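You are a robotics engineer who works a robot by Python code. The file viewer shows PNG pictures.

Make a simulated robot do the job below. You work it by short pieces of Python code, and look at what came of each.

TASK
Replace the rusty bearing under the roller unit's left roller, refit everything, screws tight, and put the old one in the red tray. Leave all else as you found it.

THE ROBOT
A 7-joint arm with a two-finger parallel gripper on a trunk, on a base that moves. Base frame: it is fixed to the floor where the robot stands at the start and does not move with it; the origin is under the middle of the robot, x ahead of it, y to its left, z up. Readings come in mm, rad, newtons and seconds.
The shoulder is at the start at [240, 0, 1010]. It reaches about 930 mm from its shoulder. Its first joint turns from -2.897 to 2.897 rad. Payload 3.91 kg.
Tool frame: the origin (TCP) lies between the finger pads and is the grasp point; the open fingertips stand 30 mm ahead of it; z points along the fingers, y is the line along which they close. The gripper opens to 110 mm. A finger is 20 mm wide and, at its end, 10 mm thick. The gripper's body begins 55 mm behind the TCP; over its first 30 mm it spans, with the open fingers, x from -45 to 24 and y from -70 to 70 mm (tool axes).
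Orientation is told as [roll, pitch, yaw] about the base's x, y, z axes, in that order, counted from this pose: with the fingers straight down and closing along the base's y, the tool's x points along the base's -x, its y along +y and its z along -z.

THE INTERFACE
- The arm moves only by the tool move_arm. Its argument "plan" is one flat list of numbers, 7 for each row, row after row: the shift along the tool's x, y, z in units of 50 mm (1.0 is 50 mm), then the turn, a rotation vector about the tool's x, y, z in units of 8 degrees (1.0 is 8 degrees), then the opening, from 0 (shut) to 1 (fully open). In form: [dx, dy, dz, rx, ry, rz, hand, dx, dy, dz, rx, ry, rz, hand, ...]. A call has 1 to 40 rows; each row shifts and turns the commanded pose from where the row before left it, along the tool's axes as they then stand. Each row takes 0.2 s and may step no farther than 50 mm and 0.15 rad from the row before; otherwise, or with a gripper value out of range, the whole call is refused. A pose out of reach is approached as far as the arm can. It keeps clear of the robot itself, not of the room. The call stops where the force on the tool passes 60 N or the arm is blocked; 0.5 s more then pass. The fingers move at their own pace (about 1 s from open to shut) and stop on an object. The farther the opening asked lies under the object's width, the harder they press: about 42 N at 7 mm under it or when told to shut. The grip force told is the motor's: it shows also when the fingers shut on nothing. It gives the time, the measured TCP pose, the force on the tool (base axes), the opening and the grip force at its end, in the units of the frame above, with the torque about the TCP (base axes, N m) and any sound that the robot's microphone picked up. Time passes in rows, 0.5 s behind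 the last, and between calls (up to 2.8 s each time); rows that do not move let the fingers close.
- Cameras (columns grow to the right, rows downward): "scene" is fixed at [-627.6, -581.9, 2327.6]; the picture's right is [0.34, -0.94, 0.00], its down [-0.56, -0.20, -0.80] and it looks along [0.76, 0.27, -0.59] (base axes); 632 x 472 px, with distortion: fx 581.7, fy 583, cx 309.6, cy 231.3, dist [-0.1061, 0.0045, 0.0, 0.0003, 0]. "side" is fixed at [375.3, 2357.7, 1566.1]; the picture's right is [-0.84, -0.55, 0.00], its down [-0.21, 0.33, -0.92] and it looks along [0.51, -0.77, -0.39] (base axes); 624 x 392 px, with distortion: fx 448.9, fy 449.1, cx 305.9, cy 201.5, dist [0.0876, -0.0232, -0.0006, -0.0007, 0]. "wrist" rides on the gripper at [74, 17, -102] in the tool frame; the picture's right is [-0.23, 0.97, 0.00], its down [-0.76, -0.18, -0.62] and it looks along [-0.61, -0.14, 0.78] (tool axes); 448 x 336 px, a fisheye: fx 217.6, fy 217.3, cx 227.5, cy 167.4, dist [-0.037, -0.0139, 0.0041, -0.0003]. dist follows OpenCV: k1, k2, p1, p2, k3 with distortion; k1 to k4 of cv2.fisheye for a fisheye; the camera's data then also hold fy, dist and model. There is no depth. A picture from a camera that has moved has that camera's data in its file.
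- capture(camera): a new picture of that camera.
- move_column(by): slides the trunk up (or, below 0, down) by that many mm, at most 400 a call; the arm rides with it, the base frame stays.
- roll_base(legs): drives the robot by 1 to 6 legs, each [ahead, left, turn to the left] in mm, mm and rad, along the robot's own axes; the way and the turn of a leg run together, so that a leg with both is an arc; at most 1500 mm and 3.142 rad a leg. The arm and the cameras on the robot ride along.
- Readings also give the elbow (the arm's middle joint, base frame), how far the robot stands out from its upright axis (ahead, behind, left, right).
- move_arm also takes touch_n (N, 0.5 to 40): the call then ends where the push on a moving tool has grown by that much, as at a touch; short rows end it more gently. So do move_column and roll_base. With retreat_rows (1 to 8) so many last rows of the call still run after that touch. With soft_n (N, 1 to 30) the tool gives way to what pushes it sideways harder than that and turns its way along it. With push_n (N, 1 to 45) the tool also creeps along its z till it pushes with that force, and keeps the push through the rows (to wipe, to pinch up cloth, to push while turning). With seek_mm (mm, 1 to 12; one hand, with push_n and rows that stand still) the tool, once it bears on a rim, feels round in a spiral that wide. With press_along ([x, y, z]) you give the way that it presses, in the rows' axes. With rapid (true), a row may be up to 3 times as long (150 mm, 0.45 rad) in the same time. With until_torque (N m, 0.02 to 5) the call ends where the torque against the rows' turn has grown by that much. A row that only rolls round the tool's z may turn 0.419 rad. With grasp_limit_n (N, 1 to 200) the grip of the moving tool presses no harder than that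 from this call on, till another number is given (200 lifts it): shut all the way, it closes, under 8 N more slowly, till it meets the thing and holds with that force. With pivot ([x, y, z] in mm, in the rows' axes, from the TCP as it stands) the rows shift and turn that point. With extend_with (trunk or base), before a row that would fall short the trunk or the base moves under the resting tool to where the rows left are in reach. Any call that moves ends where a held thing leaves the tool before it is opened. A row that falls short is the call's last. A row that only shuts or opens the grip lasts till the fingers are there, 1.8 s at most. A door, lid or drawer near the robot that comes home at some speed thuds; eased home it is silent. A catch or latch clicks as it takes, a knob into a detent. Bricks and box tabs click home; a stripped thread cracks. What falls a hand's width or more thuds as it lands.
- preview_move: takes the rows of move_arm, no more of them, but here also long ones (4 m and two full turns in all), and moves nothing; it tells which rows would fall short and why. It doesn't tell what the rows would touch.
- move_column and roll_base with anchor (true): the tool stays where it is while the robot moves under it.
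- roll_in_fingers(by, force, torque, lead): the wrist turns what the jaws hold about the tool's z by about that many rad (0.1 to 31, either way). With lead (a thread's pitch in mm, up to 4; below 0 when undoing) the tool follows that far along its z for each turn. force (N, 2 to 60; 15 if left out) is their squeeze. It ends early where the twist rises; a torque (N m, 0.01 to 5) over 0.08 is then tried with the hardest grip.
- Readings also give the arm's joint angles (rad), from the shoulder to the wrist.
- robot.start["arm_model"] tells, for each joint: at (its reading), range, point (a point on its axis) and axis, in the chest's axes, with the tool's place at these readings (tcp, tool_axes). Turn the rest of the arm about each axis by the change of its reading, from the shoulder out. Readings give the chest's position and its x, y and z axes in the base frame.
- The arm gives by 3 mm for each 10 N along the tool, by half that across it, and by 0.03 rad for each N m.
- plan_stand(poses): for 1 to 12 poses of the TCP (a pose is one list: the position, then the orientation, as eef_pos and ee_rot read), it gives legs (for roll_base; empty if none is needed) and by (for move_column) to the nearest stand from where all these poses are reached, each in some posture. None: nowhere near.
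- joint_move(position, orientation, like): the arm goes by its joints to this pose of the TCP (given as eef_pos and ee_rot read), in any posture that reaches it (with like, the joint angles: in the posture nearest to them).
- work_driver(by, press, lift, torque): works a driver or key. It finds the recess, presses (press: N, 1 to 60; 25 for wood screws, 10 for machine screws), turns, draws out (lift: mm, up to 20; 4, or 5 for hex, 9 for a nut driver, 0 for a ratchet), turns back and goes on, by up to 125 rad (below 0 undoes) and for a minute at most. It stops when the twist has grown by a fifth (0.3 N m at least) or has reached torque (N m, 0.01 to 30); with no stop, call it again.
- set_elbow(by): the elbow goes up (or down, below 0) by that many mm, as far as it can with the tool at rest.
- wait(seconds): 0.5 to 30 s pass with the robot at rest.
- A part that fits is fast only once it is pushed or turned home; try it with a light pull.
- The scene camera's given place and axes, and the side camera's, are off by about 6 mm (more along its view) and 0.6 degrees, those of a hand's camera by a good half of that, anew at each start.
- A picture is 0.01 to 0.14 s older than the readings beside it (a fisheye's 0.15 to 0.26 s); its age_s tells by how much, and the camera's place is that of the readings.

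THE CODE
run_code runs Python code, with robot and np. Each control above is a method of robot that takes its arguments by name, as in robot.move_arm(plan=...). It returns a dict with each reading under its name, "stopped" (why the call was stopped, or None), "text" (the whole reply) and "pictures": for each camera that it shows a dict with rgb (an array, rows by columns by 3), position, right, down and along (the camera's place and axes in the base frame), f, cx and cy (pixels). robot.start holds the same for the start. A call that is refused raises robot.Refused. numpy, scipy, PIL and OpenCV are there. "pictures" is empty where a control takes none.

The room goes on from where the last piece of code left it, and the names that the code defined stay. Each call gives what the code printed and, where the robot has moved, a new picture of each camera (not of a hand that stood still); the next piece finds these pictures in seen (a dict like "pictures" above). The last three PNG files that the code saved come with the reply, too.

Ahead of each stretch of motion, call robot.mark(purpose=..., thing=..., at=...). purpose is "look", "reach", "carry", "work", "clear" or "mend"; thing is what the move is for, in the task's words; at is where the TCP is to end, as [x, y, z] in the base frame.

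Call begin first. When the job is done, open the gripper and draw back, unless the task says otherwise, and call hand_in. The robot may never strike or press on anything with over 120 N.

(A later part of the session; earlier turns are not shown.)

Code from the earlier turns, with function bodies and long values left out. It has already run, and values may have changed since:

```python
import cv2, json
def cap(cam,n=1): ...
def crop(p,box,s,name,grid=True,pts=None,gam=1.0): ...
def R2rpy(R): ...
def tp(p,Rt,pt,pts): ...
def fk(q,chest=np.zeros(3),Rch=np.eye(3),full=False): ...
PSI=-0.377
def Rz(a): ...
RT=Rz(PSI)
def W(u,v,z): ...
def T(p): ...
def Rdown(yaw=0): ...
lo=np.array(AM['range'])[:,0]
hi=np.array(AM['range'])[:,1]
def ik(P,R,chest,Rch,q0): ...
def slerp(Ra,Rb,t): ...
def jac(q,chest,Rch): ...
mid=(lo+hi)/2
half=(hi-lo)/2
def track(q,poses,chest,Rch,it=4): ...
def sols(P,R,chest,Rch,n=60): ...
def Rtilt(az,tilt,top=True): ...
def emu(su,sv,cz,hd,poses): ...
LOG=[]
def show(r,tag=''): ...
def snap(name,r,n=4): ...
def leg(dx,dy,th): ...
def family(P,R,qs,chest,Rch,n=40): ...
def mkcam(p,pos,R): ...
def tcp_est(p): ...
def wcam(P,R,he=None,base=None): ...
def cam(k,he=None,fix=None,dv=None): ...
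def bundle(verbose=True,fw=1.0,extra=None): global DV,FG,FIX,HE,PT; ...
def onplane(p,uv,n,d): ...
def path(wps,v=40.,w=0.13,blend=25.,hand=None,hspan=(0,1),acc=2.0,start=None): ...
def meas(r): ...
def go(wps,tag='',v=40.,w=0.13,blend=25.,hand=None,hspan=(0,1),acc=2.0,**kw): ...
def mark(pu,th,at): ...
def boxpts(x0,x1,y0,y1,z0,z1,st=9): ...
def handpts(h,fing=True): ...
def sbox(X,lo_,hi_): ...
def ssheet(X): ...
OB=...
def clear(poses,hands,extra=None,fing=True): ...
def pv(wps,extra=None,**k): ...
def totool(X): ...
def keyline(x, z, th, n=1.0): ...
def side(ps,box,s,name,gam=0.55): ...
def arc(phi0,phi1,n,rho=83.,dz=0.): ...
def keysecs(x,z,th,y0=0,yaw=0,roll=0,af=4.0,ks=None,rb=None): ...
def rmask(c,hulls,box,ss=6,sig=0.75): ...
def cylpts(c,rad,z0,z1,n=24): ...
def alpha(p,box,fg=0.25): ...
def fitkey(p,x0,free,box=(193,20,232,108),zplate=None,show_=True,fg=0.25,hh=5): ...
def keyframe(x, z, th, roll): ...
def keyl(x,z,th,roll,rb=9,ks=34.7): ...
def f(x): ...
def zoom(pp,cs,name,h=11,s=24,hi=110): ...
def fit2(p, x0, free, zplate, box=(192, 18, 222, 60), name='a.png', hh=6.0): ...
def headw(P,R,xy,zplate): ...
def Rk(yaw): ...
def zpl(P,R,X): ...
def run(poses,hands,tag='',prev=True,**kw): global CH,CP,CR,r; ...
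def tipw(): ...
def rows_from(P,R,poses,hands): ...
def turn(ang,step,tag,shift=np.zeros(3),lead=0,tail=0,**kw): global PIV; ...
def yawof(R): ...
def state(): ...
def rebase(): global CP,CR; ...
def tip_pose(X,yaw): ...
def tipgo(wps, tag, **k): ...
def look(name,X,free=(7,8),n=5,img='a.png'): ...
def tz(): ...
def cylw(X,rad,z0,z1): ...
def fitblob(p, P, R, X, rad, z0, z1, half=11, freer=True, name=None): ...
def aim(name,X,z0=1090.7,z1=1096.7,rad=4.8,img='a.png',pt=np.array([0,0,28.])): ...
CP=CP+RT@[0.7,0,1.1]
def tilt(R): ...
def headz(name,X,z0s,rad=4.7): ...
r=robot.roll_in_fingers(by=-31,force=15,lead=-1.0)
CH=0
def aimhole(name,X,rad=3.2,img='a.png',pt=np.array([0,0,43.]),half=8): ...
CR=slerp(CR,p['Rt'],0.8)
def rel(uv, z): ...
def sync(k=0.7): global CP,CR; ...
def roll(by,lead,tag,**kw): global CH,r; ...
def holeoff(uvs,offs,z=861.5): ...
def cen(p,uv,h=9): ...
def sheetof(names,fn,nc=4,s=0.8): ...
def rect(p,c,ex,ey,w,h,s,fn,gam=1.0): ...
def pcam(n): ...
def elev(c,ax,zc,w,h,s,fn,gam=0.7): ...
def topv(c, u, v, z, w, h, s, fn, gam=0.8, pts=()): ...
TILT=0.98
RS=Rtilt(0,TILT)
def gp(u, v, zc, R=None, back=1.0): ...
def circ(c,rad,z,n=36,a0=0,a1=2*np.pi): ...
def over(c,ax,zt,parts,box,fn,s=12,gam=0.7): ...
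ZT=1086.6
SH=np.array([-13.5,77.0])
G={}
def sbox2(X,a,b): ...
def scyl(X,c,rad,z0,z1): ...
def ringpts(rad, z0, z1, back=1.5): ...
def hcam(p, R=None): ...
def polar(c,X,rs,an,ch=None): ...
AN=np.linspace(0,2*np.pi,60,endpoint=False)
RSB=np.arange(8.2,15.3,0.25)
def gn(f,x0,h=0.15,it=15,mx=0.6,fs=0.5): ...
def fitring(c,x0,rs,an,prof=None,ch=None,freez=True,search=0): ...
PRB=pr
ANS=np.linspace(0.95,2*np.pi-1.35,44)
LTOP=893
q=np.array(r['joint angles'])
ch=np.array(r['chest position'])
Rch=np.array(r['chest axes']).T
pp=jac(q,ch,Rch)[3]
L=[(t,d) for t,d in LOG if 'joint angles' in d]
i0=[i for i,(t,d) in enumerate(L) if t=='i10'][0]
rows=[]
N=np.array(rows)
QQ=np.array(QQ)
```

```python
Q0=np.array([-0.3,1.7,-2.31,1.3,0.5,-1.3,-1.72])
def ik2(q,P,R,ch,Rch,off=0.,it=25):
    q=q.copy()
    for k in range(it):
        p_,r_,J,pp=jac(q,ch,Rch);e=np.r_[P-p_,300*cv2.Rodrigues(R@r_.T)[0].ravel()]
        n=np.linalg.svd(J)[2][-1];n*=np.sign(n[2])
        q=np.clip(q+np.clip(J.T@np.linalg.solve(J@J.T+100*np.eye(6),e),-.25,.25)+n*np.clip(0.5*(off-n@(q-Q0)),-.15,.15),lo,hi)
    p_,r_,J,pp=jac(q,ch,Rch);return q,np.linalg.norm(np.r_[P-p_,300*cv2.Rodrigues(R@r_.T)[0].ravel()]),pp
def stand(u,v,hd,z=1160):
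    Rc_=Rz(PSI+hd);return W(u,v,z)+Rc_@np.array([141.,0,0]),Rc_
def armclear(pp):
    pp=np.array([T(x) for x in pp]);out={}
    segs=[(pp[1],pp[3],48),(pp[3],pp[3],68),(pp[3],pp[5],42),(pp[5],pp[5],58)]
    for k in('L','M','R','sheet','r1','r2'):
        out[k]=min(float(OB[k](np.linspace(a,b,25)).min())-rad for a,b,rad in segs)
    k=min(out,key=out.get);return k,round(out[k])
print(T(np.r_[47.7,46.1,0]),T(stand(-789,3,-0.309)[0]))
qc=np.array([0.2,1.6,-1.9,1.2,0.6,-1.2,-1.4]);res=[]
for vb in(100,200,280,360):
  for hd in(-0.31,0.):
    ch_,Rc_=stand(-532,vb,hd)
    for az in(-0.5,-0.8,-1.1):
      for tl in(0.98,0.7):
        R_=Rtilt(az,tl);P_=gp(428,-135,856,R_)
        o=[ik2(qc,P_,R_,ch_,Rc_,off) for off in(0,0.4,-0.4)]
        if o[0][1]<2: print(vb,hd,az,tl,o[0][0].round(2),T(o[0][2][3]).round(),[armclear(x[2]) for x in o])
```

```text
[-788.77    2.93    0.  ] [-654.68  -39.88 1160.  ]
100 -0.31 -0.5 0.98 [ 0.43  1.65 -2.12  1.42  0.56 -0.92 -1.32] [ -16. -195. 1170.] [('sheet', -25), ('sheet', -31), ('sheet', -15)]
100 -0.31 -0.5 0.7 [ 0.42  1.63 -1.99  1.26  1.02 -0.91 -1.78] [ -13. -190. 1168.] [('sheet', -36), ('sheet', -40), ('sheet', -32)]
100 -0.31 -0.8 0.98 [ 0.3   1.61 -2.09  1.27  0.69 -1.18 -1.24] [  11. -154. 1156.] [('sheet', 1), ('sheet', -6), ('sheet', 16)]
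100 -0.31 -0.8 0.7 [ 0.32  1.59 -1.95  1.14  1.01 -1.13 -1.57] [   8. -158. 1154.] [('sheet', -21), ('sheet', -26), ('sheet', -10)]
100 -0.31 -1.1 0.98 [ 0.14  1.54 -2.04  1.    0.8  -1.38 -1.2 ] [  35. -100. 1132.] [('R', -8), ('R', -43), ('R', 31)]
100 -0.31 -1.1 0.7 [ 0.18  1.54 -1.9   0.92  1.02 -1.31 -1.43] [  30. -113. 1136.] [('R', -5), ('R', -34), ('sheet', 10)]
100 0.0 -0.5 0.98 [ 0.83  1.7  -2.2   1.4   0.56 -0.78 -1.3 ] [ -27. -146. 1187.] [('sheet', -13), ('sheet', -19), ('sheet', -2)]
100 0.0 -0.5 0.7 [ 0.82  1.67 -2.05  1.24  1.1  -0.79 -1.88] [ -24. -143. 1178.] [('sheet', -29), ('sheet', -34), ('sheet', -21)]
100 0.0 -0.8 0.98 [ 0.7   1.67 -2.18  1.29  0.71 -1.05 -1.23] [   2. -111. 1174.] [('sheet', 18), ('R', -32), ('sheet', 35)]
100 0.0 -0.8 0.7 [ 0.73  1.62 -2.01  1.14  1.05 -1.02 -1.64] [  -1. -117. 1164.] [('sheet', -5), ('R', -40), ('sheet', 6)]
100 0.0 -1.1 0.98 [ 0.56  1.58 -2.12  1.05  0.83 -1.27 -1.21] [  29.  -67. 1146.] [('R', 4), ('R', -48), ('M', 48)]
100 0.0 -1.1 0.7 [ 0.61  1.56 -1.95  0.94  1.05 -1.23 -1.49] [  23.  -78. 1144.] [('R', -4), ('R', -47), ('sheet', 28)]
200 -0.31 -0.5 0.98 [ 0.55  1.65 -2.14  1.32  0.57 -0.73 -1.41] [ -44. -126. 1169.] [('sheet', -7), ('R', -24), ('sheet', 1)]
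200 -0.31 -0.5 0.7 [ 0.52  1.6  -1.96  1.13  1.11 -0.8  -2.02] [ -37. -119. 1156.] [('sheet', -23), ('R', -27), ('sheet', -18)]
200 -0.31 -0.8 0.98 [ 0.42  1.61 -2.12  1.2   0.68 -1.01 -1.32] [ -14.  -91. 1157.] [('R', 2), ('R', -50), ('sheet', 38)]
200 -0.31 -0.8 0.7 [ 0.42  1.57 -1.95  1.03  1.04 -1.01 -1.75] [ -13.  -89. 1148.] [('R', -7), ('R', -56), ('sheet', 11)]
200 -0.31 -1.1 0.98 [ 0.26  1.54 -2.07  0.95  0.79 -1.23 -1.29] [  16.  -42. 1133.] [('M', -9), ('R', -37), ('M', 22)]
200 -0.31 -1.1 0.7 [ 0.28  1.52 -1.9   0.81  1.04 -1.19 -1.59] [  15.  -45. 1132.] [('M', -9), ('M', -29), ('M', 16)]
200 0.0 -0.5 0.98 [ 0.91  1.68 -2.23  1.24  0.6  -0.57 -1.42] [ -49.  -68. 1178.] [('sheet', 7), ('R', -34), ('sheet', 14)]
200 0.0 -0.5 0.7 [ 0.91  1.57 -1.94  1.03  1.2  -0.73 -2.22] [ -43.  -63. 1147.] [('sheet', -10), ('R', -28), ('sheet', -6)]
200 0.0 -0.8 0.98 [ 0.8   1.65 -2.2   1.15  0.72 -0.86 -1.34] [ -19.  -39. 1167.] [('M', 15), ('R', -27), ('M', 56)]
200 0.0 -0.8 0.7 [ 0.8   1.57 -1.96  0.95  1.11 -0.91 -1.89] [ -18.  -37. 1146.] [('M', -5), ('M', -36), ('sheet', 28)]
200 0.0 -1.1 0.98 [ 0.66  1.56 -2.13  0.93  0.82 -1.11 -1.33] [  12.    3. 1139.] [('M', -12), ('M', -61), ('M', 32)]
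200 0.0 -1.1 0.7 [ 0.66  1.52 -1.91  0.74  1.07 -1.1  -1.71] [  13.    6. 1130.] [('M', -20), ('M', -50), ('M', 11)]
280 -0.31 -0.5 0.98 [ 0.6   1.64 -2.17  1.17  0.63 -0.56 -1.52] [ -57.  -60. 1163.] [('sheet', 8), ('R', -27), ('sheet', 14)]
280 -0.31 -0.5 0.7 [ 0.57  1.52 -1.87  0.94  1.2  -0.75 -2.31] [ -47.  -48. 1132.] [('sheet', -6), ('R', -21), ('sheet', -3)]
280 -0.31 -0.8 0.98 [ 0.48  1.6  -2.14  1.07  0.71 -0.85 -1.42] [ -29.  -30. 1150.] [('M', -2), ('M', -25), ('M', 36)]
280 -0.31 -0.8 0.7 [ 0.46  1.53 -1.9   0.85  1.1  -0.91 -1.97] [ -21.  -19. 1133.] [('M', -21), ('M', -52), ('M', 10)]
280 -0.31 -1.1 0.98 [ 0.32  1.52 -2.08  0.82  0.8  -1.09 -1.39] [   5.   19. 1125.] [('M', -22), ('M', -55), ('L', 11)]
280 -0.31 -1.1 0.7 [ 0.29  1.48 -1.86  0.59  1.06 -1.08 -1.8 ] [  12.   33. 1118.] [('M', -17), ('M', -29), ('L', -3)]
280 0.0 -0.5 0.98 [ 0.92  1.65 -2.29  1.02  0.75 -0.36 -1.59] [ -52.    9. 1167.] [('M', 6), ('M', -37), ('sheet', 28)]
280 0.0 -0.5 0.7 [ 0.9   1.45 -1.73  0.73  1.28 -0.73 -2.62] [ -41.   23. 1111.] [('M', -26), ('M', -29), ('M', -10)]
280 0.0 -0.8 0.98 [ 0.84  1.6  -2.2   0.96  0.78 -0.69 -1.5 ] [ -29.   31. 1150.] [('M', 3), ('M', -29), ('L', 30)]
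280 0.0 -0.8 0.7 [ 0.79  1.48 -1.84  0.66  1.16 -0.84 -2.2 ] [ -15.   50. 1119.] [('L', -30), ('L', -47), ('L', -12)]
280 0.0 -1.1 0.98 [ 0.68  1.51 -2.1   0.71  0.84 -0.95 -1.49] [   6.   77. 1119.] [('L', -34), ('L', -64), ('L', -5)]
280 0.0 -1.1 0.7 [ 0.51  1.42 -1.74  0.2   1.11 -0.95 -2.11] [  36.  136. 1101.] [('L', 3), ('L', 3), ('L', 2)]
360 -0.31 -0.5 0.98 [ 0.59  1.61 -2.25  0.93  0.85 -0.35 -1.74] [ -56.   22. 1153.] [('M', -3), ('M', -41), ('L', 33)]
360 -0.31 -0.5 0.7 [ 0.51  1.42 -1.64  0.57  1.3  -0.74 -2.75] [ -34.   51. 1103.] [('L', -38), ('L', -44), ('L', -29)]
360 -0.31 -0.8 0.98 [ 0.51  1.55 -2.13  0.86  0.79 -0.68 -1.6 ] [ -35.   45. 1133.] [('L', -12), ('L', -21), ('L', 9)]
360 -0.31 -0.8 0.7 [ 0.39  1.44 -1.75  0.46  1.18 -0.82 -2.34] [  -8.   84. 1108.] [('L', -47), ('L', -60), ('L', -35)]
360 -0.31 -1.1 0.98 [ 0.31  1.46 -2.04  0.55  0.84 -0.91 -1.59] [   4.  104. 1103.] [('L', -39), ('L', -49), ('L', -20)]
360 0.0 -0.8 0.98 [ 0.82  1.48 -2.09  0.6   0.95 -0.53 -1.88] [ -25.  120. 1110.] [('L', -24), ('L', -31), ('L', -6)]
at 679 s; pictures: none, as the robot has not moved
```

```python
for vb in(0,60,120,180):
  for hd in(-0.31,0.,0.25):
    ch_,Rc_=stand(-532,vb,hd,1165)
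    for az in(-0.8,-1.0,-1.2):
        R_=Rtilt(az,0.98);P_=gp(425,-135,856,R_)
        o=[ik2(qc,P_,R_,ch_,Rc_,off,30) for off in(0,-0.3,-0.6)]
        if o[0][1]<2: print(vb,hd,az,T(o[0][2][3]).round(),[armclear(x[2]) for x in o],o[2][0].round(2),T(o[2][2][3]).round(),round(o[2][1],1))
```

```text
0 -0.31 -0.8 [  36. -201. 1150.] [('sheet', -18), ('sheet', -7), ('sheet', 7)] [-0.07  1.81 -2.52  1.26  1.07 -1.08 -0.97] [  49. -138. 1223.] 0.0
0 -0.31 -1.0 [  47. -163. 1135.] [('sheet', -5), ('sheet', 6), ('sheet', 20)] [-0.14  1.74 -2.49  1.07  1.2  -1.22 -1.01] [  56. -113. 1196.] 0.0
0 -0.31 -1.2 [  54. -115. 1117.] [('R', -10), ('R', 9), ('R', 25)] [-0.22  1.63 -2.44  0.8   1.3  -1.36 -1.06] [  59.  -84. 1159.] 0.0
0 0.0 -0.8 [  28. -170. 1173.] [('sheet', -5), ('sheet', 9), ('sheet', 34)] [ 0.33  1.88 -2.57  1.34  1.04 -0.96 -0.91] [  49.  -95. 1245.] 32.0
0 0.0 -1.0 [  43. -139. 1155.] [('sheet', 8), ('sheet', 22), ('sheet', 44)] [ 0.26  1.81 -2.57  1.18  1.21 -1.1  -0.96] [  58.  -74. 1222.] 19.0
0 0.0 -1.2 [  55. -102. 1134.] [('R', 4), ('R', 32), ('sheet', 49)] [ 0.2   1.72 -2.56  0.96  1.33 -1.25 -1.01] [  66.  -54. 1189.] 0.0
0 0.25 -0.8 [  12. -126. 1183.] [('sheet', 13), ('sheet', 27), ('sheet', 61)] [ 0.64  1.88 -2.57  1.29  1.03 -0.85 -0.94] [  35.  -55. 1246.] 64.4
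0 0.25 -1.0 [  27.  -98. 1163.] [('R', 14), ('sheet', 43), ('sheet', 70)] [ 0.57  1.81 -2.57  1.14  1.21 -1.   -1.  ] [  46.  -36. 1222.] 45.8
0 0.25 -1.2 [  41.  -63. 1137.] [('R', 4), ('M', 31), ('M', 46)] [ 0.52  1.71 -2.57  0.92  1.34 -1.16 -1.07] [  54.  -17. 1186.] 17.2
60 -0.31 -0.8 [  21. -175. 1156.] [('sheet', -7), ('sheet', 4), ('sheet', 18)] [ 0.02  1.83 -2.55  1.28  1.03 -1.   -0.97] [  40. -110. 1229.] 0.0
60 -0.31 -1.0 [  36. -140. 1141.] [('sheet', 7), ('sheet', 18), ('sheet', 33)] [-0.05  1.76 -2.52  1.11  1.17 -1.14 -1.01] [  49.  -87. 1204.] 0.0
60 -0.31 -1.2 [  47.  -96. 1123.] [('R', -6), ('R', 16), ('R', 38)] [-0.12  1.66 -2.47  0.87  1.28 -1.29 -1.07] [  56.  -60. 1169.] 0.0
60 0.0 -0.8 [  12. -137. 1176.] [('sheet', 9), ('sheet', 22), ('sheet', 48)] [ 0.42  1.88 -2.57  1.33  0.99 -0.88 -0.93] [  39.  -66. 1245.] 40.0
60 0.0 -1.0 [  29. -108. 1159.] [('R', 13), ('sheet', 37), ('sheet', 60)] [ 0.35  1.81 -2.57  1.18  1.17 -1.02 -0.98] [  50.  -45. 1223.] 27.4
60 0.0 -1.2 [  44.  -73. 1138.] [('R', 4), ('M', 34), ('M', 50)] [ 0.29  1.73 -2.57  0.97  1.3  -1.17 -1.04] [  60.  -25. 1191.] 6.0
60 0.25 -0.8 [  -3.  -88. 1183.] [('R', 28), ('sheet', 40), ('sheet', 73)] [ 0.72  1.87 -2.57  1.25  0.99 -0.76 -0.98] [  25.  -23. 1241.] 68.9
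60 0.25 -1.0 [  14.  -62. 1163.] [('R', 14), ('M', 49), ('M', 70)] [ 0.66  1.8  -2.57  1.1   1.18 -0.92 -1.05] [  37.   -5. 1218.] 49.9
60 0.25 -1.2 [  31.  -27. 1137.] [('M', -4), ('M', 21), ('M', 43)] [ 0.6   1.7  -2.57  0.88  1.31 -1.09 -1.12] [  47.   15. 1181.] 19.6
120 -0.31 -0.8 [   5. -144. 1159.] [('sheet', 6), ('sheet', 17), ('sheet', 31)] [ 0.11  1.83 -2.57  1.27  0.98 -0.91 -0.99] [  30.  -80. 1230.] 2.9
120 -0.31 -1.0 [  23. -111. 1145.] [('R', -3), ('R', 32), ('sheet', 47)] [ 0.04  1.77 -2.55  1.11  1.15 -1.06 -1.04] [  41.  -57. 1207.] 0.0
120 -0.31 -1.2 [  38.  -69. 1126.] [('R', -7), ('R', 21), ('M', 37)] [-0.03  1.67 -2.5   0.89  1.26 -1.22 -1.09] [  50.  -32. 1173.] 0.0
120 0.0 -0.8 [  -3.  -99. 1177.] [('R', 22), ('sheet', 35), ('sheet', 61)] [ 0.5   1.86 -2.57  1.28  0.95 -0.79 -0.97] [  28.  -34. 1240.] 45.6
120 0.0 -1.0 [  16.  -72. 1160.] [('R', 9), ('M', 52), ('M', 73)] [ 0.44  1.8  -2.57  1.14  1.14 -0.94 -1.03] [  41.  -13. 1219.] 32.6
120 0.0 -1.2 [  34.  -37. 1138.] [('M', 2), ('M', 26), ('M', 49)] [ 0.37  1.71 -2.57  0.94  1.28 -1.1  -1.09] [  52.    7. 1187.] 9.8
120 0.25 -0.8 [ -16.  -46. 1177.] [('M', 27), ('sheet', 52), ('M', 78)] [ 0.8   1.84 -2.57  1.17  0.97 -0.67 -1.04] [  15.   11. 1230.] 69.6
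120 0.25 -1.0 [   3.  -20. 1157.] [('M', 3), ('M', 36), ('M', 61)] [ 0.73  1.77 -2.57  1.02  1.16 -0.84 -1.12] [  28.   30. 1207.] 48.5
120 0.25 -1.2 [  22.   16. 1130.] [('M', -12), ('M', 16), ('L', 29)] [ 0.67  1.66 -2.57  0.8   1.3  -1.01 -1.21] [  39.   51. 1169.] 15.7
180 -0.31 -0.8 [ -10. -106. 1160.] [('R', 5), ('sheet', 30), ('sheet', 44)] [ 0.19  1.82 -2.57  1.23  0.95 -0.83 -1.03] [  19.  -47. 1226.] 9.8
180 -0.31 -1.0 [  10.  -75. 1146.] [('R', -6), ('R', 34), ('M', 57)] [ 0.12  1.76 -2.56  1.08  1.12 -0.98 -1.08] [  32.  -25. 1205.] 0.0
180 -0.31 -1.2 [  28.  -35. 1126.] [('M', -10), ('M', 9), ('M', 30)] [ 0.05  1.67 -2.51  0.86  1.24 -1.14 -1.14] [  43.    0. 1171.] 0.0
180 0.0 -0.8 [ -17.  -56. 1173.] [('R', 22), ('sheet', 48), ('sheet', 73)] [ 0.58  1.84 -2.57  1.2   0.93 -0.7  -1.03] [  17.    2. 1231.] 48.5
180 0.0 -1.0 [   4.  -30. 1156.] [('M', 4), ('M', 37), ('M', 63)] [ 0.51  1.78 -2.57  1.07  1.12 -0.86 -1.1 ] [  31.   21. 1210.] 33.7
180 0.0 -1.2 [  24.    5. 1133.] [('M', -12), ('M', 18), ('L', 39)] [ 0.44  1.68 -2.57  0.86  1.26 -1.02 -1.17] [  44.   43. 1176.] 8.6
180 0.25 -0.8 [ -26.    2. 1165.] [('M', 11), ('M', 43), ('L', 60)] [ 0.86  1.79 -2.57  1.04  0.99 -0.57 -1.15] [   5.   49. 1213.] 65.1
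180 0.25 -1.0 [  -6.   28. 1145.] [('M', -3), ('L', 21), ('L', 36)] [ 0.8   1.72 -2.57  0.9   1.18 -0.75 -1.24] [  19.   67. 1187.] 38.9
180 0.25 -1.2 [  17.   70. 1116.] [('L', -30), ('L', -13), ('L', 3)] [ 0.72  1.6  -2.57  0.64  1.3  -0.93 -1.34] [  32.   93. 1145.] 2.5
at 679 s; pictures: none, as the robot has not moved
```

```python
for ub,vb,hd in((-532,130,0.05),(-532,130,0.25),(-532,60,0.25),(-532,200,0.),(-532,300,0.),(-532,400,0.),(-600,400,0.)):
    ch_,Rc_=stand(ub,vb,hd,1165)
    for az in(0.4,0,-0.4,-0.8,-1.2):
        R_=Rtilt(az,0.98);P_=gp(339,198,855,R_)
        o=[ik2(qc,P_,R_,ch_,Rc_,off,30) for off in(0,-0.3,-0.6)]
        print(ub,vb,hd,az,o[0][0].round(2),round(o[0][1]),T(o[0][2][3]).round(),[armclear(x[2]) for x in o],round(o[1][1]),round(o[2][1]))
```

```text
-532 130 0.05 0.4 [ 0.92  1.65 -2.09  1.86  0.22 -0.5  -1.55] 0 [ -36. -114. 1176.] [('M', 10), ('M', 28), ('M', 51)] 0 0
-532 130 0.05 0 [ 0.74  1.72 -2.15  1.9   0.31 -0.96 -1.21] 0 [   5.  -63. 1197.] [('M', 34), ('L', 56), ('L', 75)] 0 0
-532 130 0.05 -0.4 [ 0.55  1.69 -2.13  1.79  0.55 -1.32 -1.04] 0 [  38.   -5. 1190.] [('M', 44), ('L', 86), ('L', 118)] 0 12
-532 130 0.05 -0.8 [ 0.39  1.62 -2.08  1.56  0.78 -1.6  -0.92] 0 [  59.   52. 1166.] [('L', 31), ('L', 80), ('L', 118)] 0 19
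-532 130 0.05 -1.2 [ 0.23  1.53 -2.    1.22  0.94 -1.81 -0.85] 0 [  68.  110. 1136.] [('L', 16), ('L', 63), ('L', 101)] 0 0
-532 130 0.25 0.4 [ 1.2   1.66 -2.1   1.82  0.22 -0.39 -1.59] 0 [ -64.  -86. 1178.] [('M', -6), ('M', 13), ('M', 36)] 0 0
-532 130 0.25 0 [ 1.01  1.76 -2.19  1.88  0.27 -0.85 -1.18] 0 [ -20.  -36. 1211.] [('L', 26), ('L', 51), ('L', 76)] 0 12
-532 130 0.25 -0.4 [ 0.81  1.76 -2.21  1.81  0.54 -1.22 -1.  ] 0 [  19.   23. 1213.] [('L', 51), ('L', 96), ('L', 133)] 0 46
-532 130 0.25 -0.8 [ 0.65  1.69 -2.15  1.6   0.8  -1.5  -0.91] 0 [  44.   75. 1188.] [('L', 45), ('L', 108), ('L', 144)] 0 55
-532 130 0.25 -1.2 [ 0.51  1.58 -2.07  1.27  0.97 -1.74 -0.85] 0 [  58.  127. 1151.] [('L', 34), ('L', 93), ('L', 130)] 0 31
-532 60 0.25 0.4 [ 1.05  1.67 -2.11  1.83  0.21 -0.52 -1.49] 0 [ -26. -118. 1182.] [('M', 18), ('M', 36), ('M', 58)] 0 0
-532 60 0.25 0 [ 0.85  1.74 -2.18  1.86  0.34 -0.96 -1.16] 0 [  13.  -60. 1207.] [('M', 43), ('L', 60), ('L', 78)] 0 10
-532 60 0.25 -0.4 [ 0.67  1.72 -2.17  1.74  0.6  -1.31 -1.01] 0 [  41.    0. 1199.] [('M', 53), ('L', 90), ('L', 122)] 0 36
-532 60 0.25 -0.8 [ 0.51  1.64 -2.11  1.5   0.83 -1.58 -0.91] 0 [  58.   56. 1171.] [('L', 35), ('L', 83), ('L', 116)] 0 36
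-532 60 0.25 -1.2 [ 0.35  1.53 -2.02  1.13  0.97 -1.79 -0.86] 0 [  62.  114. 1135.] [('L', 14), ('L', 58), ('L', 92)] 0 6
-532 200 0.0 0.4 [ 0.99  1.65 -2.09  1.84  0.24 -0.38 -1.64] 0 [ -68.  -85. 1175.] [('M', -10), ('M', 10), ('M', 31)] 0 0
-532 200 0.0 0 [ 0.83  1.72 -2.15  1.91  0.26 -0.86 -1.25] 0 [ -26.  -44. 1197.] [('L', 20), ('L', 44), ('L', 69)] 0 0
-532 200 0.0 -0.4 [ 0.63  1.71 -2.15  1.84  0.5  -1.25 -1.06] 0 [  16.   12. 1197.] [('L', 42), ('L', 85), ('L', 122)] 0 14
-532 200 0.0 -0.8 [ 0.46  1.65 -2.1   1.64  0.74 -1.54 -0.93] 0 [  45.   66. 1176.] [('L', 35), ('L', 97), ('L', 139)] 0 25
-532 200 0.0 -1.2 [ 0.31  1.56 -2.03  1.32  0.92 -1.77 -0.85] 0 [  61.  121. 1145.] [('L', 30), ('L', 88), ('L', 129)] 0 12
-532 300 0.0 0.4 [ 1.13  1.67 -2.11  1.74  0.32 -0.15 -1.78] 0 [-111.  -13. 1182.] [('L', -8), ('L', -6), ('L', -2)] 0 0
-532 300 0.0 0 [ 1.04  1.7  -2.14  1.87  0.21 -0.67 -1.35] 0 [ -83.    6. 1193.] [('L', -10), ('L', 24), ('L', 57)] 0 0
-532 300 0.0 -0.4 [ 0.83  1.76 -2.2   1.86  0.42 -1.08 -1.09] 0 [ -28.   56. 1211.] [('L', 38), ('L', 89), ('L', 132)] 0 25
-532 300 0.0 -0.8 [ 0.65  1.71 -2.16  1.7   0.68 -1.4  -0.96] 0 [  12.  105. 1195.] [('L', 44), ('L', 121), ('L', 175)] 0 44
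-532 300 0.0 -1.2 [ 0.5   1.62 -2.09  1.42  0.89 -1.65 -0.88] 0 [  40.  153. 1164.] [('L', 47), ('L', 121), ('L', 175)] 0 36
-532 400 0.0 0.4 [ 1.19  1.72 -2.2   1.57  0.41  0.11 -1.87] 0 [-130.   78. 1198.] [('L', -14), ('L', -10), ('L', -4)] 0 0
-532 400 0.0 0 [ 1.2   1.67 -2.11  1.75  0.24 -0.44 -1.52] 0 [-133.   75. 1182.] [('L', 3), ('L', 20), ('L', 43)] 0 0
-532 400 0.0 -0.4 [ 1.    1.76 -2.21  1.8   0.35 -0.88 -1.15] 0 [ -75.  114. 1213.] [('L', 56), ('L', 101), ('L', 141)] 0 25
-532 400 0.0 -0.8 [ 0.82  1.75 -2.21  1.69  0.63 -1.22 -1.01] 0 [ -25.  159. 1209.] [('L', 75), ('L', 149), ('r1', 197)] 0 58
-532 400 0.0 -1.2 [ 0.66  1.66 -2.15  1.44  0.85 -1.5  -0.94] 0 [  11.  202. 1179.] [('L', 83), ('L', 156), ('L', 208)] 0 54
-600 400 0.0 0.4 [ 0.98  1.71 -2.28  1.3   0.47  0.22 -1.8 ] 0 [-136.  116. 1194.] [('L', -1), ('L', 5), ('L', 14)] 0 0
-600 400 0.0 0 [ 1.03  1.66 -2.13  1.5   0.37 -0.35 -1.57] 0 [-147.  107. 1178.] [('L', 21), ('L', 31), ('L', 43)] 0 0
-600 400 0.0 -0.4 [ 0.87  1.71 -2.2   1.54  0.46 -0.78 -1.26] 0 [-106.  143. 1195.] [('L', 67), ('L', 100), ('L', 133)] 0 19
-600 400 0.0 -0.8 [ 0.7   1.68 -2.19  1.4   0.69 -1.13 -1.15] 0 [ -65.  190. 1184.] [('L', 84), ('L', 137), ('r1', 176)] 0 46
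-600 400 0.0 -1.2 [ 0.52  1.57 -2.1   1.09  0.86 -1.42 -1.11] 0 [ -32.  247. 1147.] [('L', 107), ('L', 145), ('r1', 183)] 0 18
at 679 s; pictures: none, as the robot has not moved
```

```python
tg=gp(SH[0]+0.5,SH[1]-1.0,885.3,back=1.5)
wps=[(CP+RT@np.array([-62,0,20]),RS),(tg+RT@np.array([-62,0,8]),RS),(tg,RS)]
KR=dict(v=22,w=0.12,blend=24,acc=4,hand=48,hspan=(0.3,0.7))
OB['L']=lambda X:np.minimum(scyl(X,SH,20 if LTOP>900 else 16,884,LTOP) if LTOP>880 else 999,scyl(X,SH,7.5,860,1087))
LTOP=896
print(pv(wps,**KR))
mark('reach','rusty bearing',tg)
go(wps,'y0',**KR)
p=snap('y0',r,5);c=pcam('y0')
over(c,SH,ZT,[(16,896,1),(16,884,0),(7.5,896,0)],(180,90,290,190),'a.png',s=10)
```

```text
('every row is in reach', 16, {'table': (19.0, 0), 'base': (15.3, 15), 'M': (38.8, 15), 'L': (7.0, 14), 'plate': (37.0, 7), 'sp': (27.4, 0), 'r1': (22.3, 0), 'r2': (9.0, 0)})
y0 t 682.2 stop None | T [-31.3  75.3 911.4] F [-0.1  0.4  0.2] tq [-0.03 -0.02 -0.03] w 48.1 ff 0.0
   q [0.298, 1.693, -2.018, 2.147, 0.393, -1.304, -1.211] elbow [-246. -248. 1181.] chest z 1154.2 {}
   >> ["joints allow a turn about the tool's z of: [5.76, -2.269]"]
   meas-cmd [-0.5 -0.7  1.1] [-0.7 -3.6 -0.4] [3.4 4.  2.4]
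at 682 s; pictures: scene, wrist, side, a.png
```

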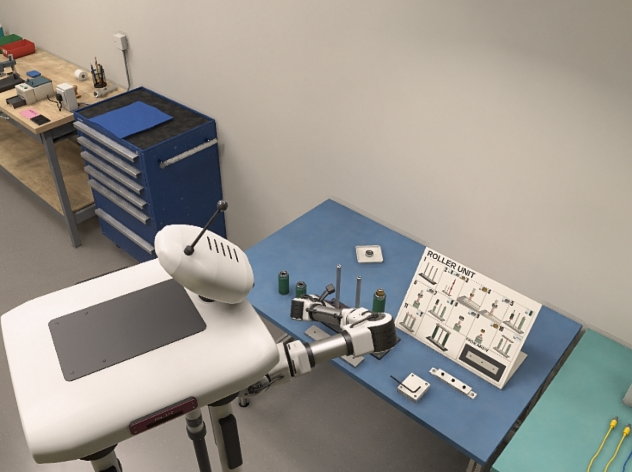

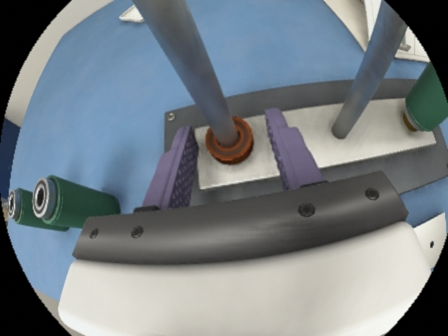

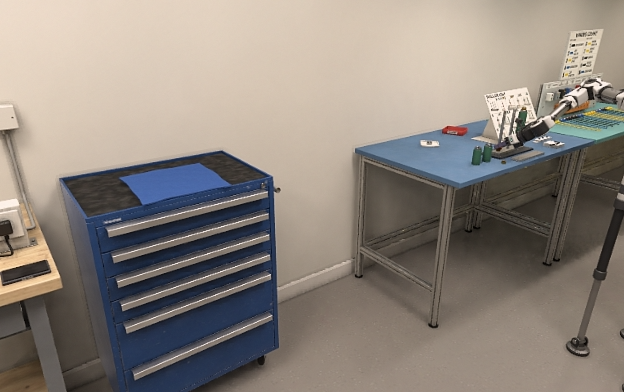

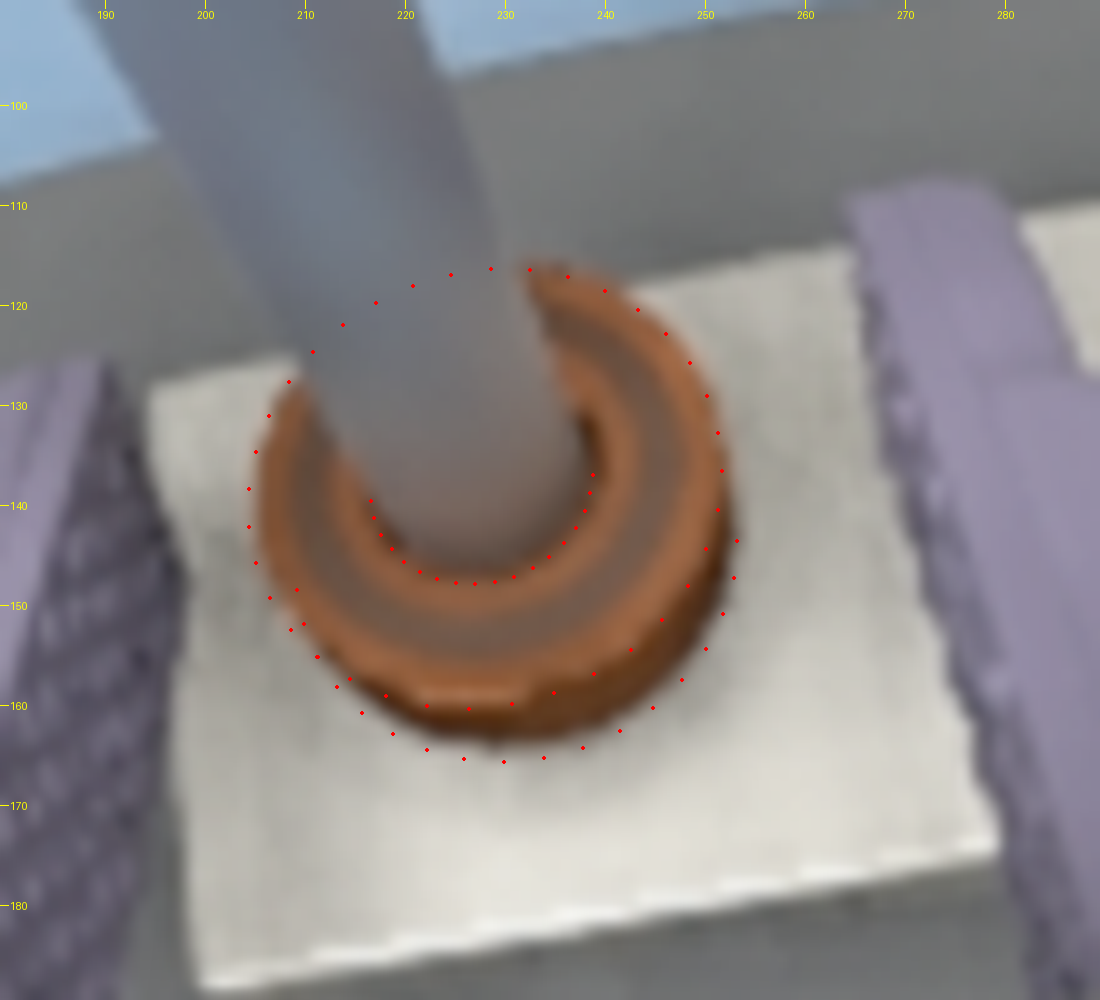

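```python
x,_,e_=fitring(hcam(p,RS),[17.8,1.5,-15],RSB,ANS,PRB,search=2,ch=[1,0,0]);print(x.round(2),e_)
x2=fitring(hcam(p,RS),[17.8,1.5,-15],RSB,ANS,PRB,search=2,ch=[1,0,0],freez=False)[0];print(x2.round(2))
P1=CP+RT@np.array([0,np.clip(x2[1],-2,2)*0.9,-0.5])
run([(CP*0.4+P1*0.6,CR)]+[(P1,CR)]*6,[46,42,37,32,26,20,0],'y1')
p=snap('y1',r,5);G['old_pick']=(CP.copy(),tcp_est(p),meas(r));crop(p,(180,90,290,190),8,'a.png',gam=0.7)
print(fitring(hcam(p,RS),[17.8,0,-15],RSB,ANS,PRB,search=2,ch=[1,0,0],freez=False)[::2])
```

```text
[ 17.63   1.75 -12.77] 0.35
[ 18.5    2.08 -15.  ]
y1 t 684.1 stop None | T [-31.9  77.1 909.1] F [-0.3 -0.3 -0.3] tq [-0.01 -0.01  0.01] w 30.6 ff 41.9
   q [0.291, 1.689, -2.018, 2.145, 0.391, -1.309, -1.21] elbow [-245. -248. 1179.] chest z 1154.2 {}
   meanF [-0.03 -0.15 -0.08]
   >> ["joints allow a turn about the tool's z of: [5.76, -2.269]"]
   meas-cmd [-1.1 -0.7 -0.7] [-1.3 -2.5 -0.7] [3.4 2.  1.4]
(array([ 19.58,   0.29, -15.  ]), np.float64(0.44))
at 684 s; pictures: scene, wrist, side, a.png
```

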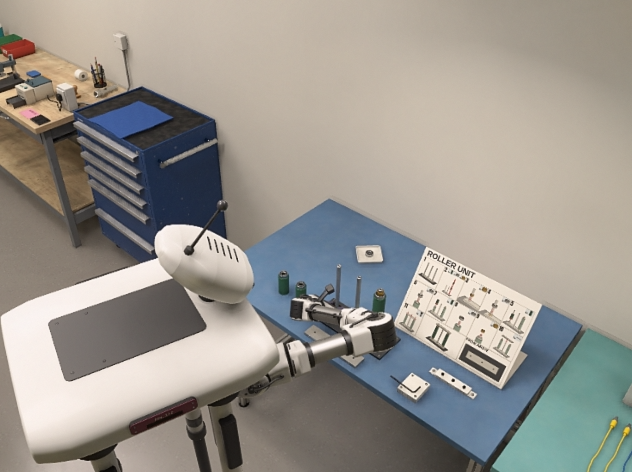

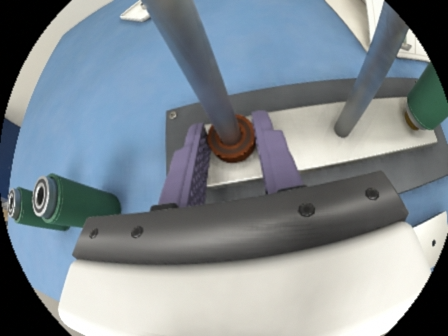

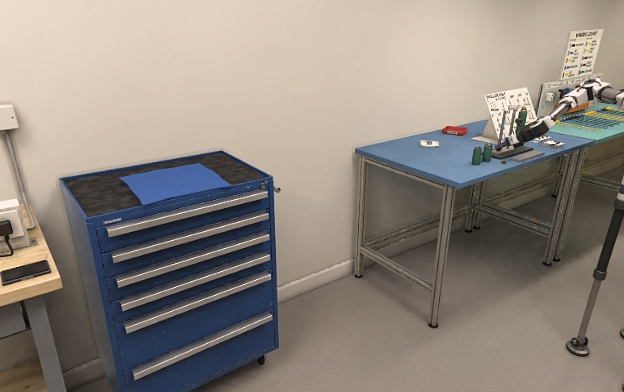

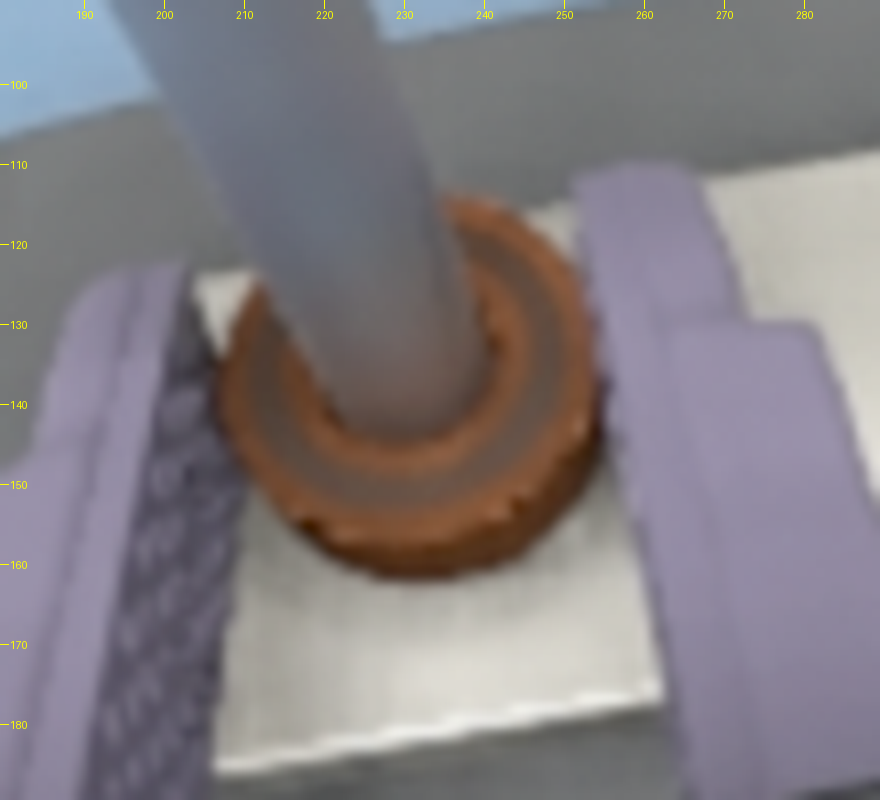

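```python
mark('carry','rusty bearing',gp(428,-135,856,Rtilt(-0.8,TILT)))
go([(CP+RT@np.array([-0.6,-0.6,210]),CR)],'y2',v=6.2,acc=3,touch_n=12)
p=snap('y2',r,5);G['old_top']=(CP.copy(),tcp_est(p),meas(r));crop(p,(180,90,290,200),8,'a.png',gam=0.7)
print(fitring(hcam(p,RS),[17.8,0,-13],RSB,AN,PRB,search=2,ch=[1,0,0])[::2])
```

```text
y2 t 693.6 stop None | T [ -33.    78.4 1119.6] F [-0.6 -0.4 -0.5] tq [ 0.03  0.03 -0.01] w 30.6 ff 41.5
   q [0.429, 1.89, -1.497, 2.187, 0.887, -1.389, -1.539] elbow [-283. -271. 1269.] chest z 1154.9 {}
   >> ["joints allow a turn about the tool's z of: [6.283, -1.571]"]
   meas-cmd [-1.5  1.2 -0.2] [-1.2  0.9  1.3] [2.2 2.  1.7]
(array([ 17.78,  -0.3 , -10.39]), np.float64(0.44))
at 694 s; pictures: scene, wrist, side, a.png
```

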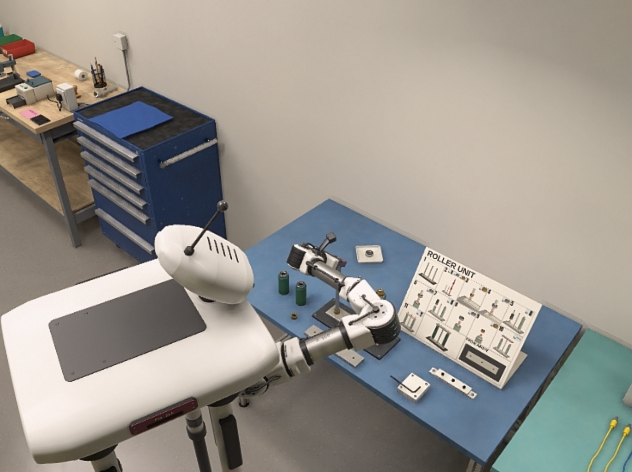

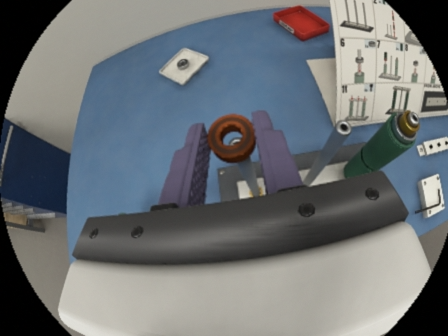

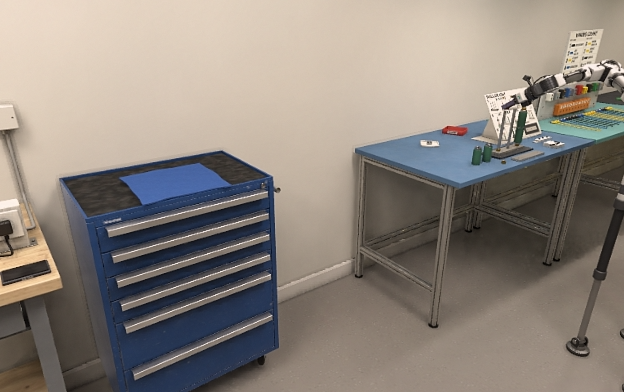

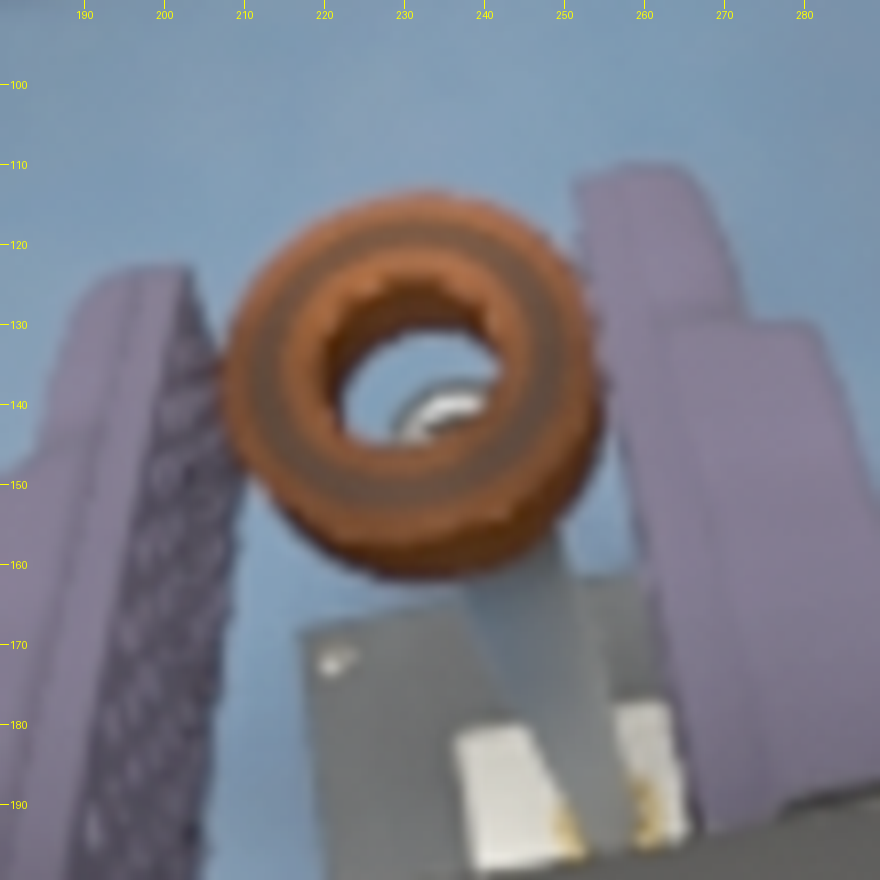

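```python
LTOP=0
STA=np.array(r['robot x, y, heading']);ATOP=(CP.copy(),CR.copy())
go([(CP+[0,0,60],CR)],'y3',v=18,acc=3)
def rollto(u,v,hd,tag):
    global r
    x,y,h=r['robot x, y, heading'];d=Rz(-h)@(W(u,v,0)-[x,y,0]);lg=leg(d[0],d[1],PSI+hd-h);print('leg',np.round(lg,3))
    r=robot.roll_base(legs=[lg]);show(r,tag);x,y,h=r['robot x, y, heading'];print('base',T([x,y,0]).round(1),round(h-PSI,3),r['stands out']);rebase()
rollto(-538,120,0.15,'y4')
p=snap('y4',r,4)
```

```text
y3 t 695.3 stop None | T [ -32.8   78.  1180.8] F [-0.3  0.1  0.5] tq [-0.03  0.01  0.  ] w 30.6 ff 41.5
   q [0.436, 1.899, -1.332, 2.131, 1.004, -1.459, -1.667] elbow [-289. -276. 1275.] chest z 1151.2 {}
   >> ["joints allow a turn about the tool's z of: [5.236, -1.396]"]
   meas-cmd [-1.4  0.8  1. ] [-2.1  0.6  0.9] [1.7 2.  0.9]
leg [242.81 137.82   0.46]
y4 t 697.5 stop None | T [ 105.1  517.7 1180.8] F [-0.1 -0.4 -0.5] tq [-0.    0.01 -0.02] w 30.6 ff 41.6
   q [0.436, 1.899, -1.332, 2.131, 1.004, -1.461, -1.667] elbow [  29.   92. 1276.] chest z 1150.8 {}
base [-541.4  128.1    0. ] 0.139 [732.0, 340.0, 344.0, 340.0]
at 698 s; pictures: scene, wrist, side
```

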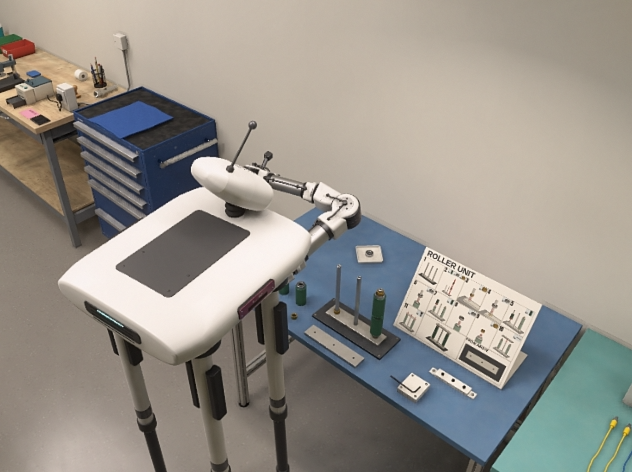

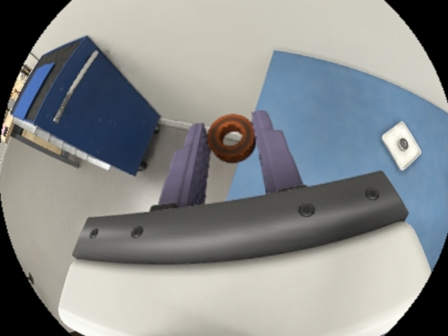

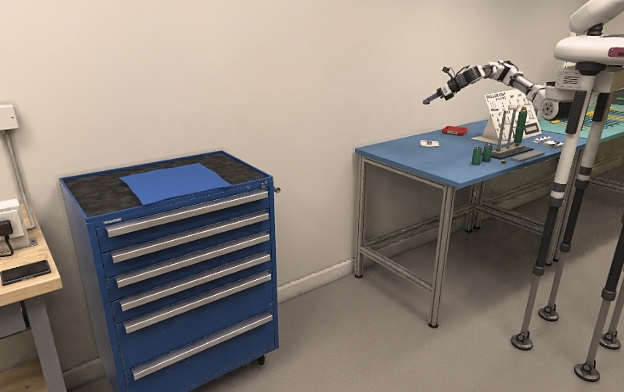

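```python
def armpath(wps,offs=(0,0.2),**k):
    q=np.array(r['joint angles']);ch=np.array(r['chest position']);Rch=np.array(r['chest axes']).T
    ps,hs=path(wps,**k)
    for off in offs:
        qq=q.copy();out=[]
        for P_,R_ in ps:
            qq,e,pp=ik2(qq,P_,R_,ch,Rch,off,8);out.append((armclear(pp),round(e,1)))
        print('off',off,'min',min(out,key=lambda x:x[0][1]),'end',out[-1],'maxerr',max(x[1] for x in out),qq.round(2),T(pp[3]).round())
RED=np.array([[353.7,-119],[475,-73],[511,-173.5],[395,-218]])
def sred(X):
    P=np.vstack([np.linspace(RED[i],RED[(i+1)%4],40) for i in range(4)]);d=np.linalg.norm(X[:,None,:2]-P[None],axis=2).min(1);return np.hypot(d,np.maximum(0,X[:,2]-876))
OB['red']=sred;OB['wall']=lambda X:540-X[:,0]
RR=Rtilt(-0.8,TILT);BRG=ringpts(16,-0.5,11.5)
tgR=gp(424,-137,856,RR)
wps=[(gp(300,150,1120,Rtilt(-0.45,TILT)),Rtilt(-0.45,TILT)),(gp(405,-105,975,RR),RR)]
KC=dict(v=28,w=0.08,blend=120,acc=5)
print(pv(wps,BRG,**KC));armpath(wps,**KC)
wps2=wps+[(tgR+[0,0,50],RR),(tgR,RR)];print(pv(wps2,BRG,**KC));armpath(wps2,offs=(0,0.2,-0.3),**KC)
```

```text
('every row is in reach', 31, {'sheet': (62.0, 30)})
off 0 min (('sheet', 71), np.float64(0.0)) end (('sheet', 71), np.float64(0.0)) maxerr 0.0 [ 0.95  1.9  -2.1   1.41  0.91 -1.05 -1.38] [ -45.  -73. 1250.]
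off 0.2 min (('M', 42), np.float64(0.0)) end (('R', 50), np.float64(0.0)) maxerr 0.0 [ 1.02  1.74 -1.87  1.41  0.76 -1.18 -1.51] [ -54.  -97. 1201.]
('every row is in reach', 35, {'table': (5.5, 34), 'sheet': (58.2, 29), 'red': (6.0, 34)})
off 0 min (('R', 15), np.float64(0.0)) end (('R', 15), np.float64(0.0)) maxerr 0.0 [ 0.87  1.67 -2.21  1.18  0.76 -0.92 -1.31] [ -20.  -64. 1167.]
off 0.2 min (('R', -17), np.float64(0.0)) end (('R', -17), np.float64(0.0)) maxerr 0.0 [ 0.94  1.57 -2.03  1.18  0.64 -0.99 -1.42] [ -31.  -78. 1136.]
off -0.3 min (('sheet', 45), np.float64(0.0)) end (('sheet', 45), np.float64(0.0)) maxerr 105.9 [ 0.76  1.79 -2.48  1.18  0.91 -0.79 -1.16] [  -2.  -32. 1203.]
at 698 s; pictures: scene, wrist, side
```

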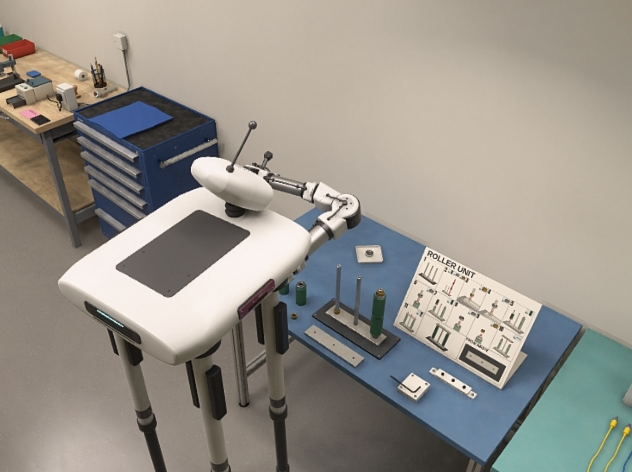

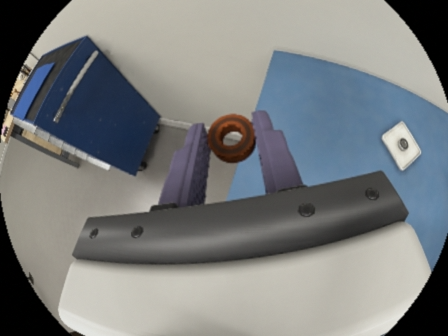

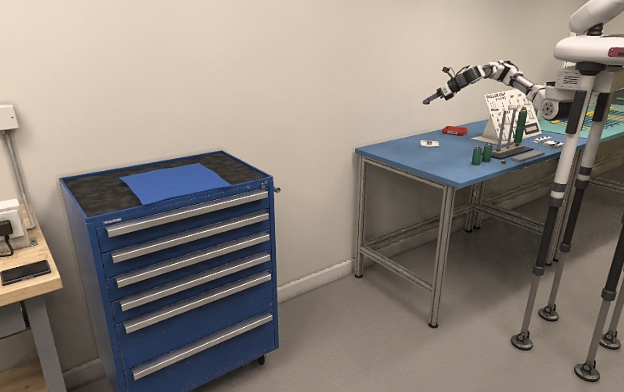

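```python
RR=Rtilt(-0.76,TILT);tgR=gp(424,-137,856,RR)
mark('carry','rusty bearing',tgR)
wps=[(gp(310,140,1120,Rtilt(-0.45,TILT)),Rtilt(-0.45,TILT)),(gp(418,-128,990,RR),RR)]
print(pv(wps,BRG,**KC));armpath(wps,**KC)
go(wps,'y5',**KC)
p=snap('y5',r,4)
def nowclear():
    q=np.array(r['joint angles']);ch=np.array(r['chest position']);Rch=np.array(r['chest axes']).T;J,pp=jac(q,ch,Rch)[2:]
    n=np.linalg.svd(J)[2][-1];n*=np.sign(n[2]);print('arm clear',armclear(pp),'off',round(n@(q-Q0),2));return n@(q-Q0)
nowclear()
topv(pcam('y5'),430,-140,875,240,220,4,'a.png',pts=RED.tolist()+[(424,-137)])
s=cap('side',4);crop(s,(430,50,570,170),7,'b.png');s=cap('scene',4);crop(s,(290,200,440,350),6,'c.png')
```

```text
('every row is in reach', 31, {'sheet': (49.2, 30)})
off 0 min (('sheet', 51), np.float64(0.0)) end (('sheet', 51), np.float64(0.0)) maxerr 0.0 [ 0.97  1.9  -2.08  1.35  0.93 -0.97 -1.48] [ -50.  -78. 1250.]
off 0.2 min (('M', 42), np.float64(0.0)) end (('sheet', 45), np.float64(0.0)) maxerr 0.0 [ 1.04  1.75 -1.86  1.34  0.79 -1.09 -1.6 ] [ -57. -100. 1204.]
y5 t 704.2 stop None | T [ 407.1 -113.7 1014. ] F [ 0.1 -0.9 -0.6] tq [ 0.04 -0.01 -0.01] w 30.6 ff 41.3
   q [1.063, 1.595, -1.663, 1.342, 0.649, -1.189, -1.735] elbow [ -59. -110. 1157.] chest z 1151.3 {}
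   >> ["joints allow a turn about the tool's z of: [6.283, -1.571]"]
   meas-cmd [ 2.4  1.7 -1. ] [ 1.2  1.4 -1.2] [-0.9  2.3  8.1]
arm clear ('R', 12) off 0.4
at 704 s; pictures: scene, wrist, side, a.png, b.png, c.png
```

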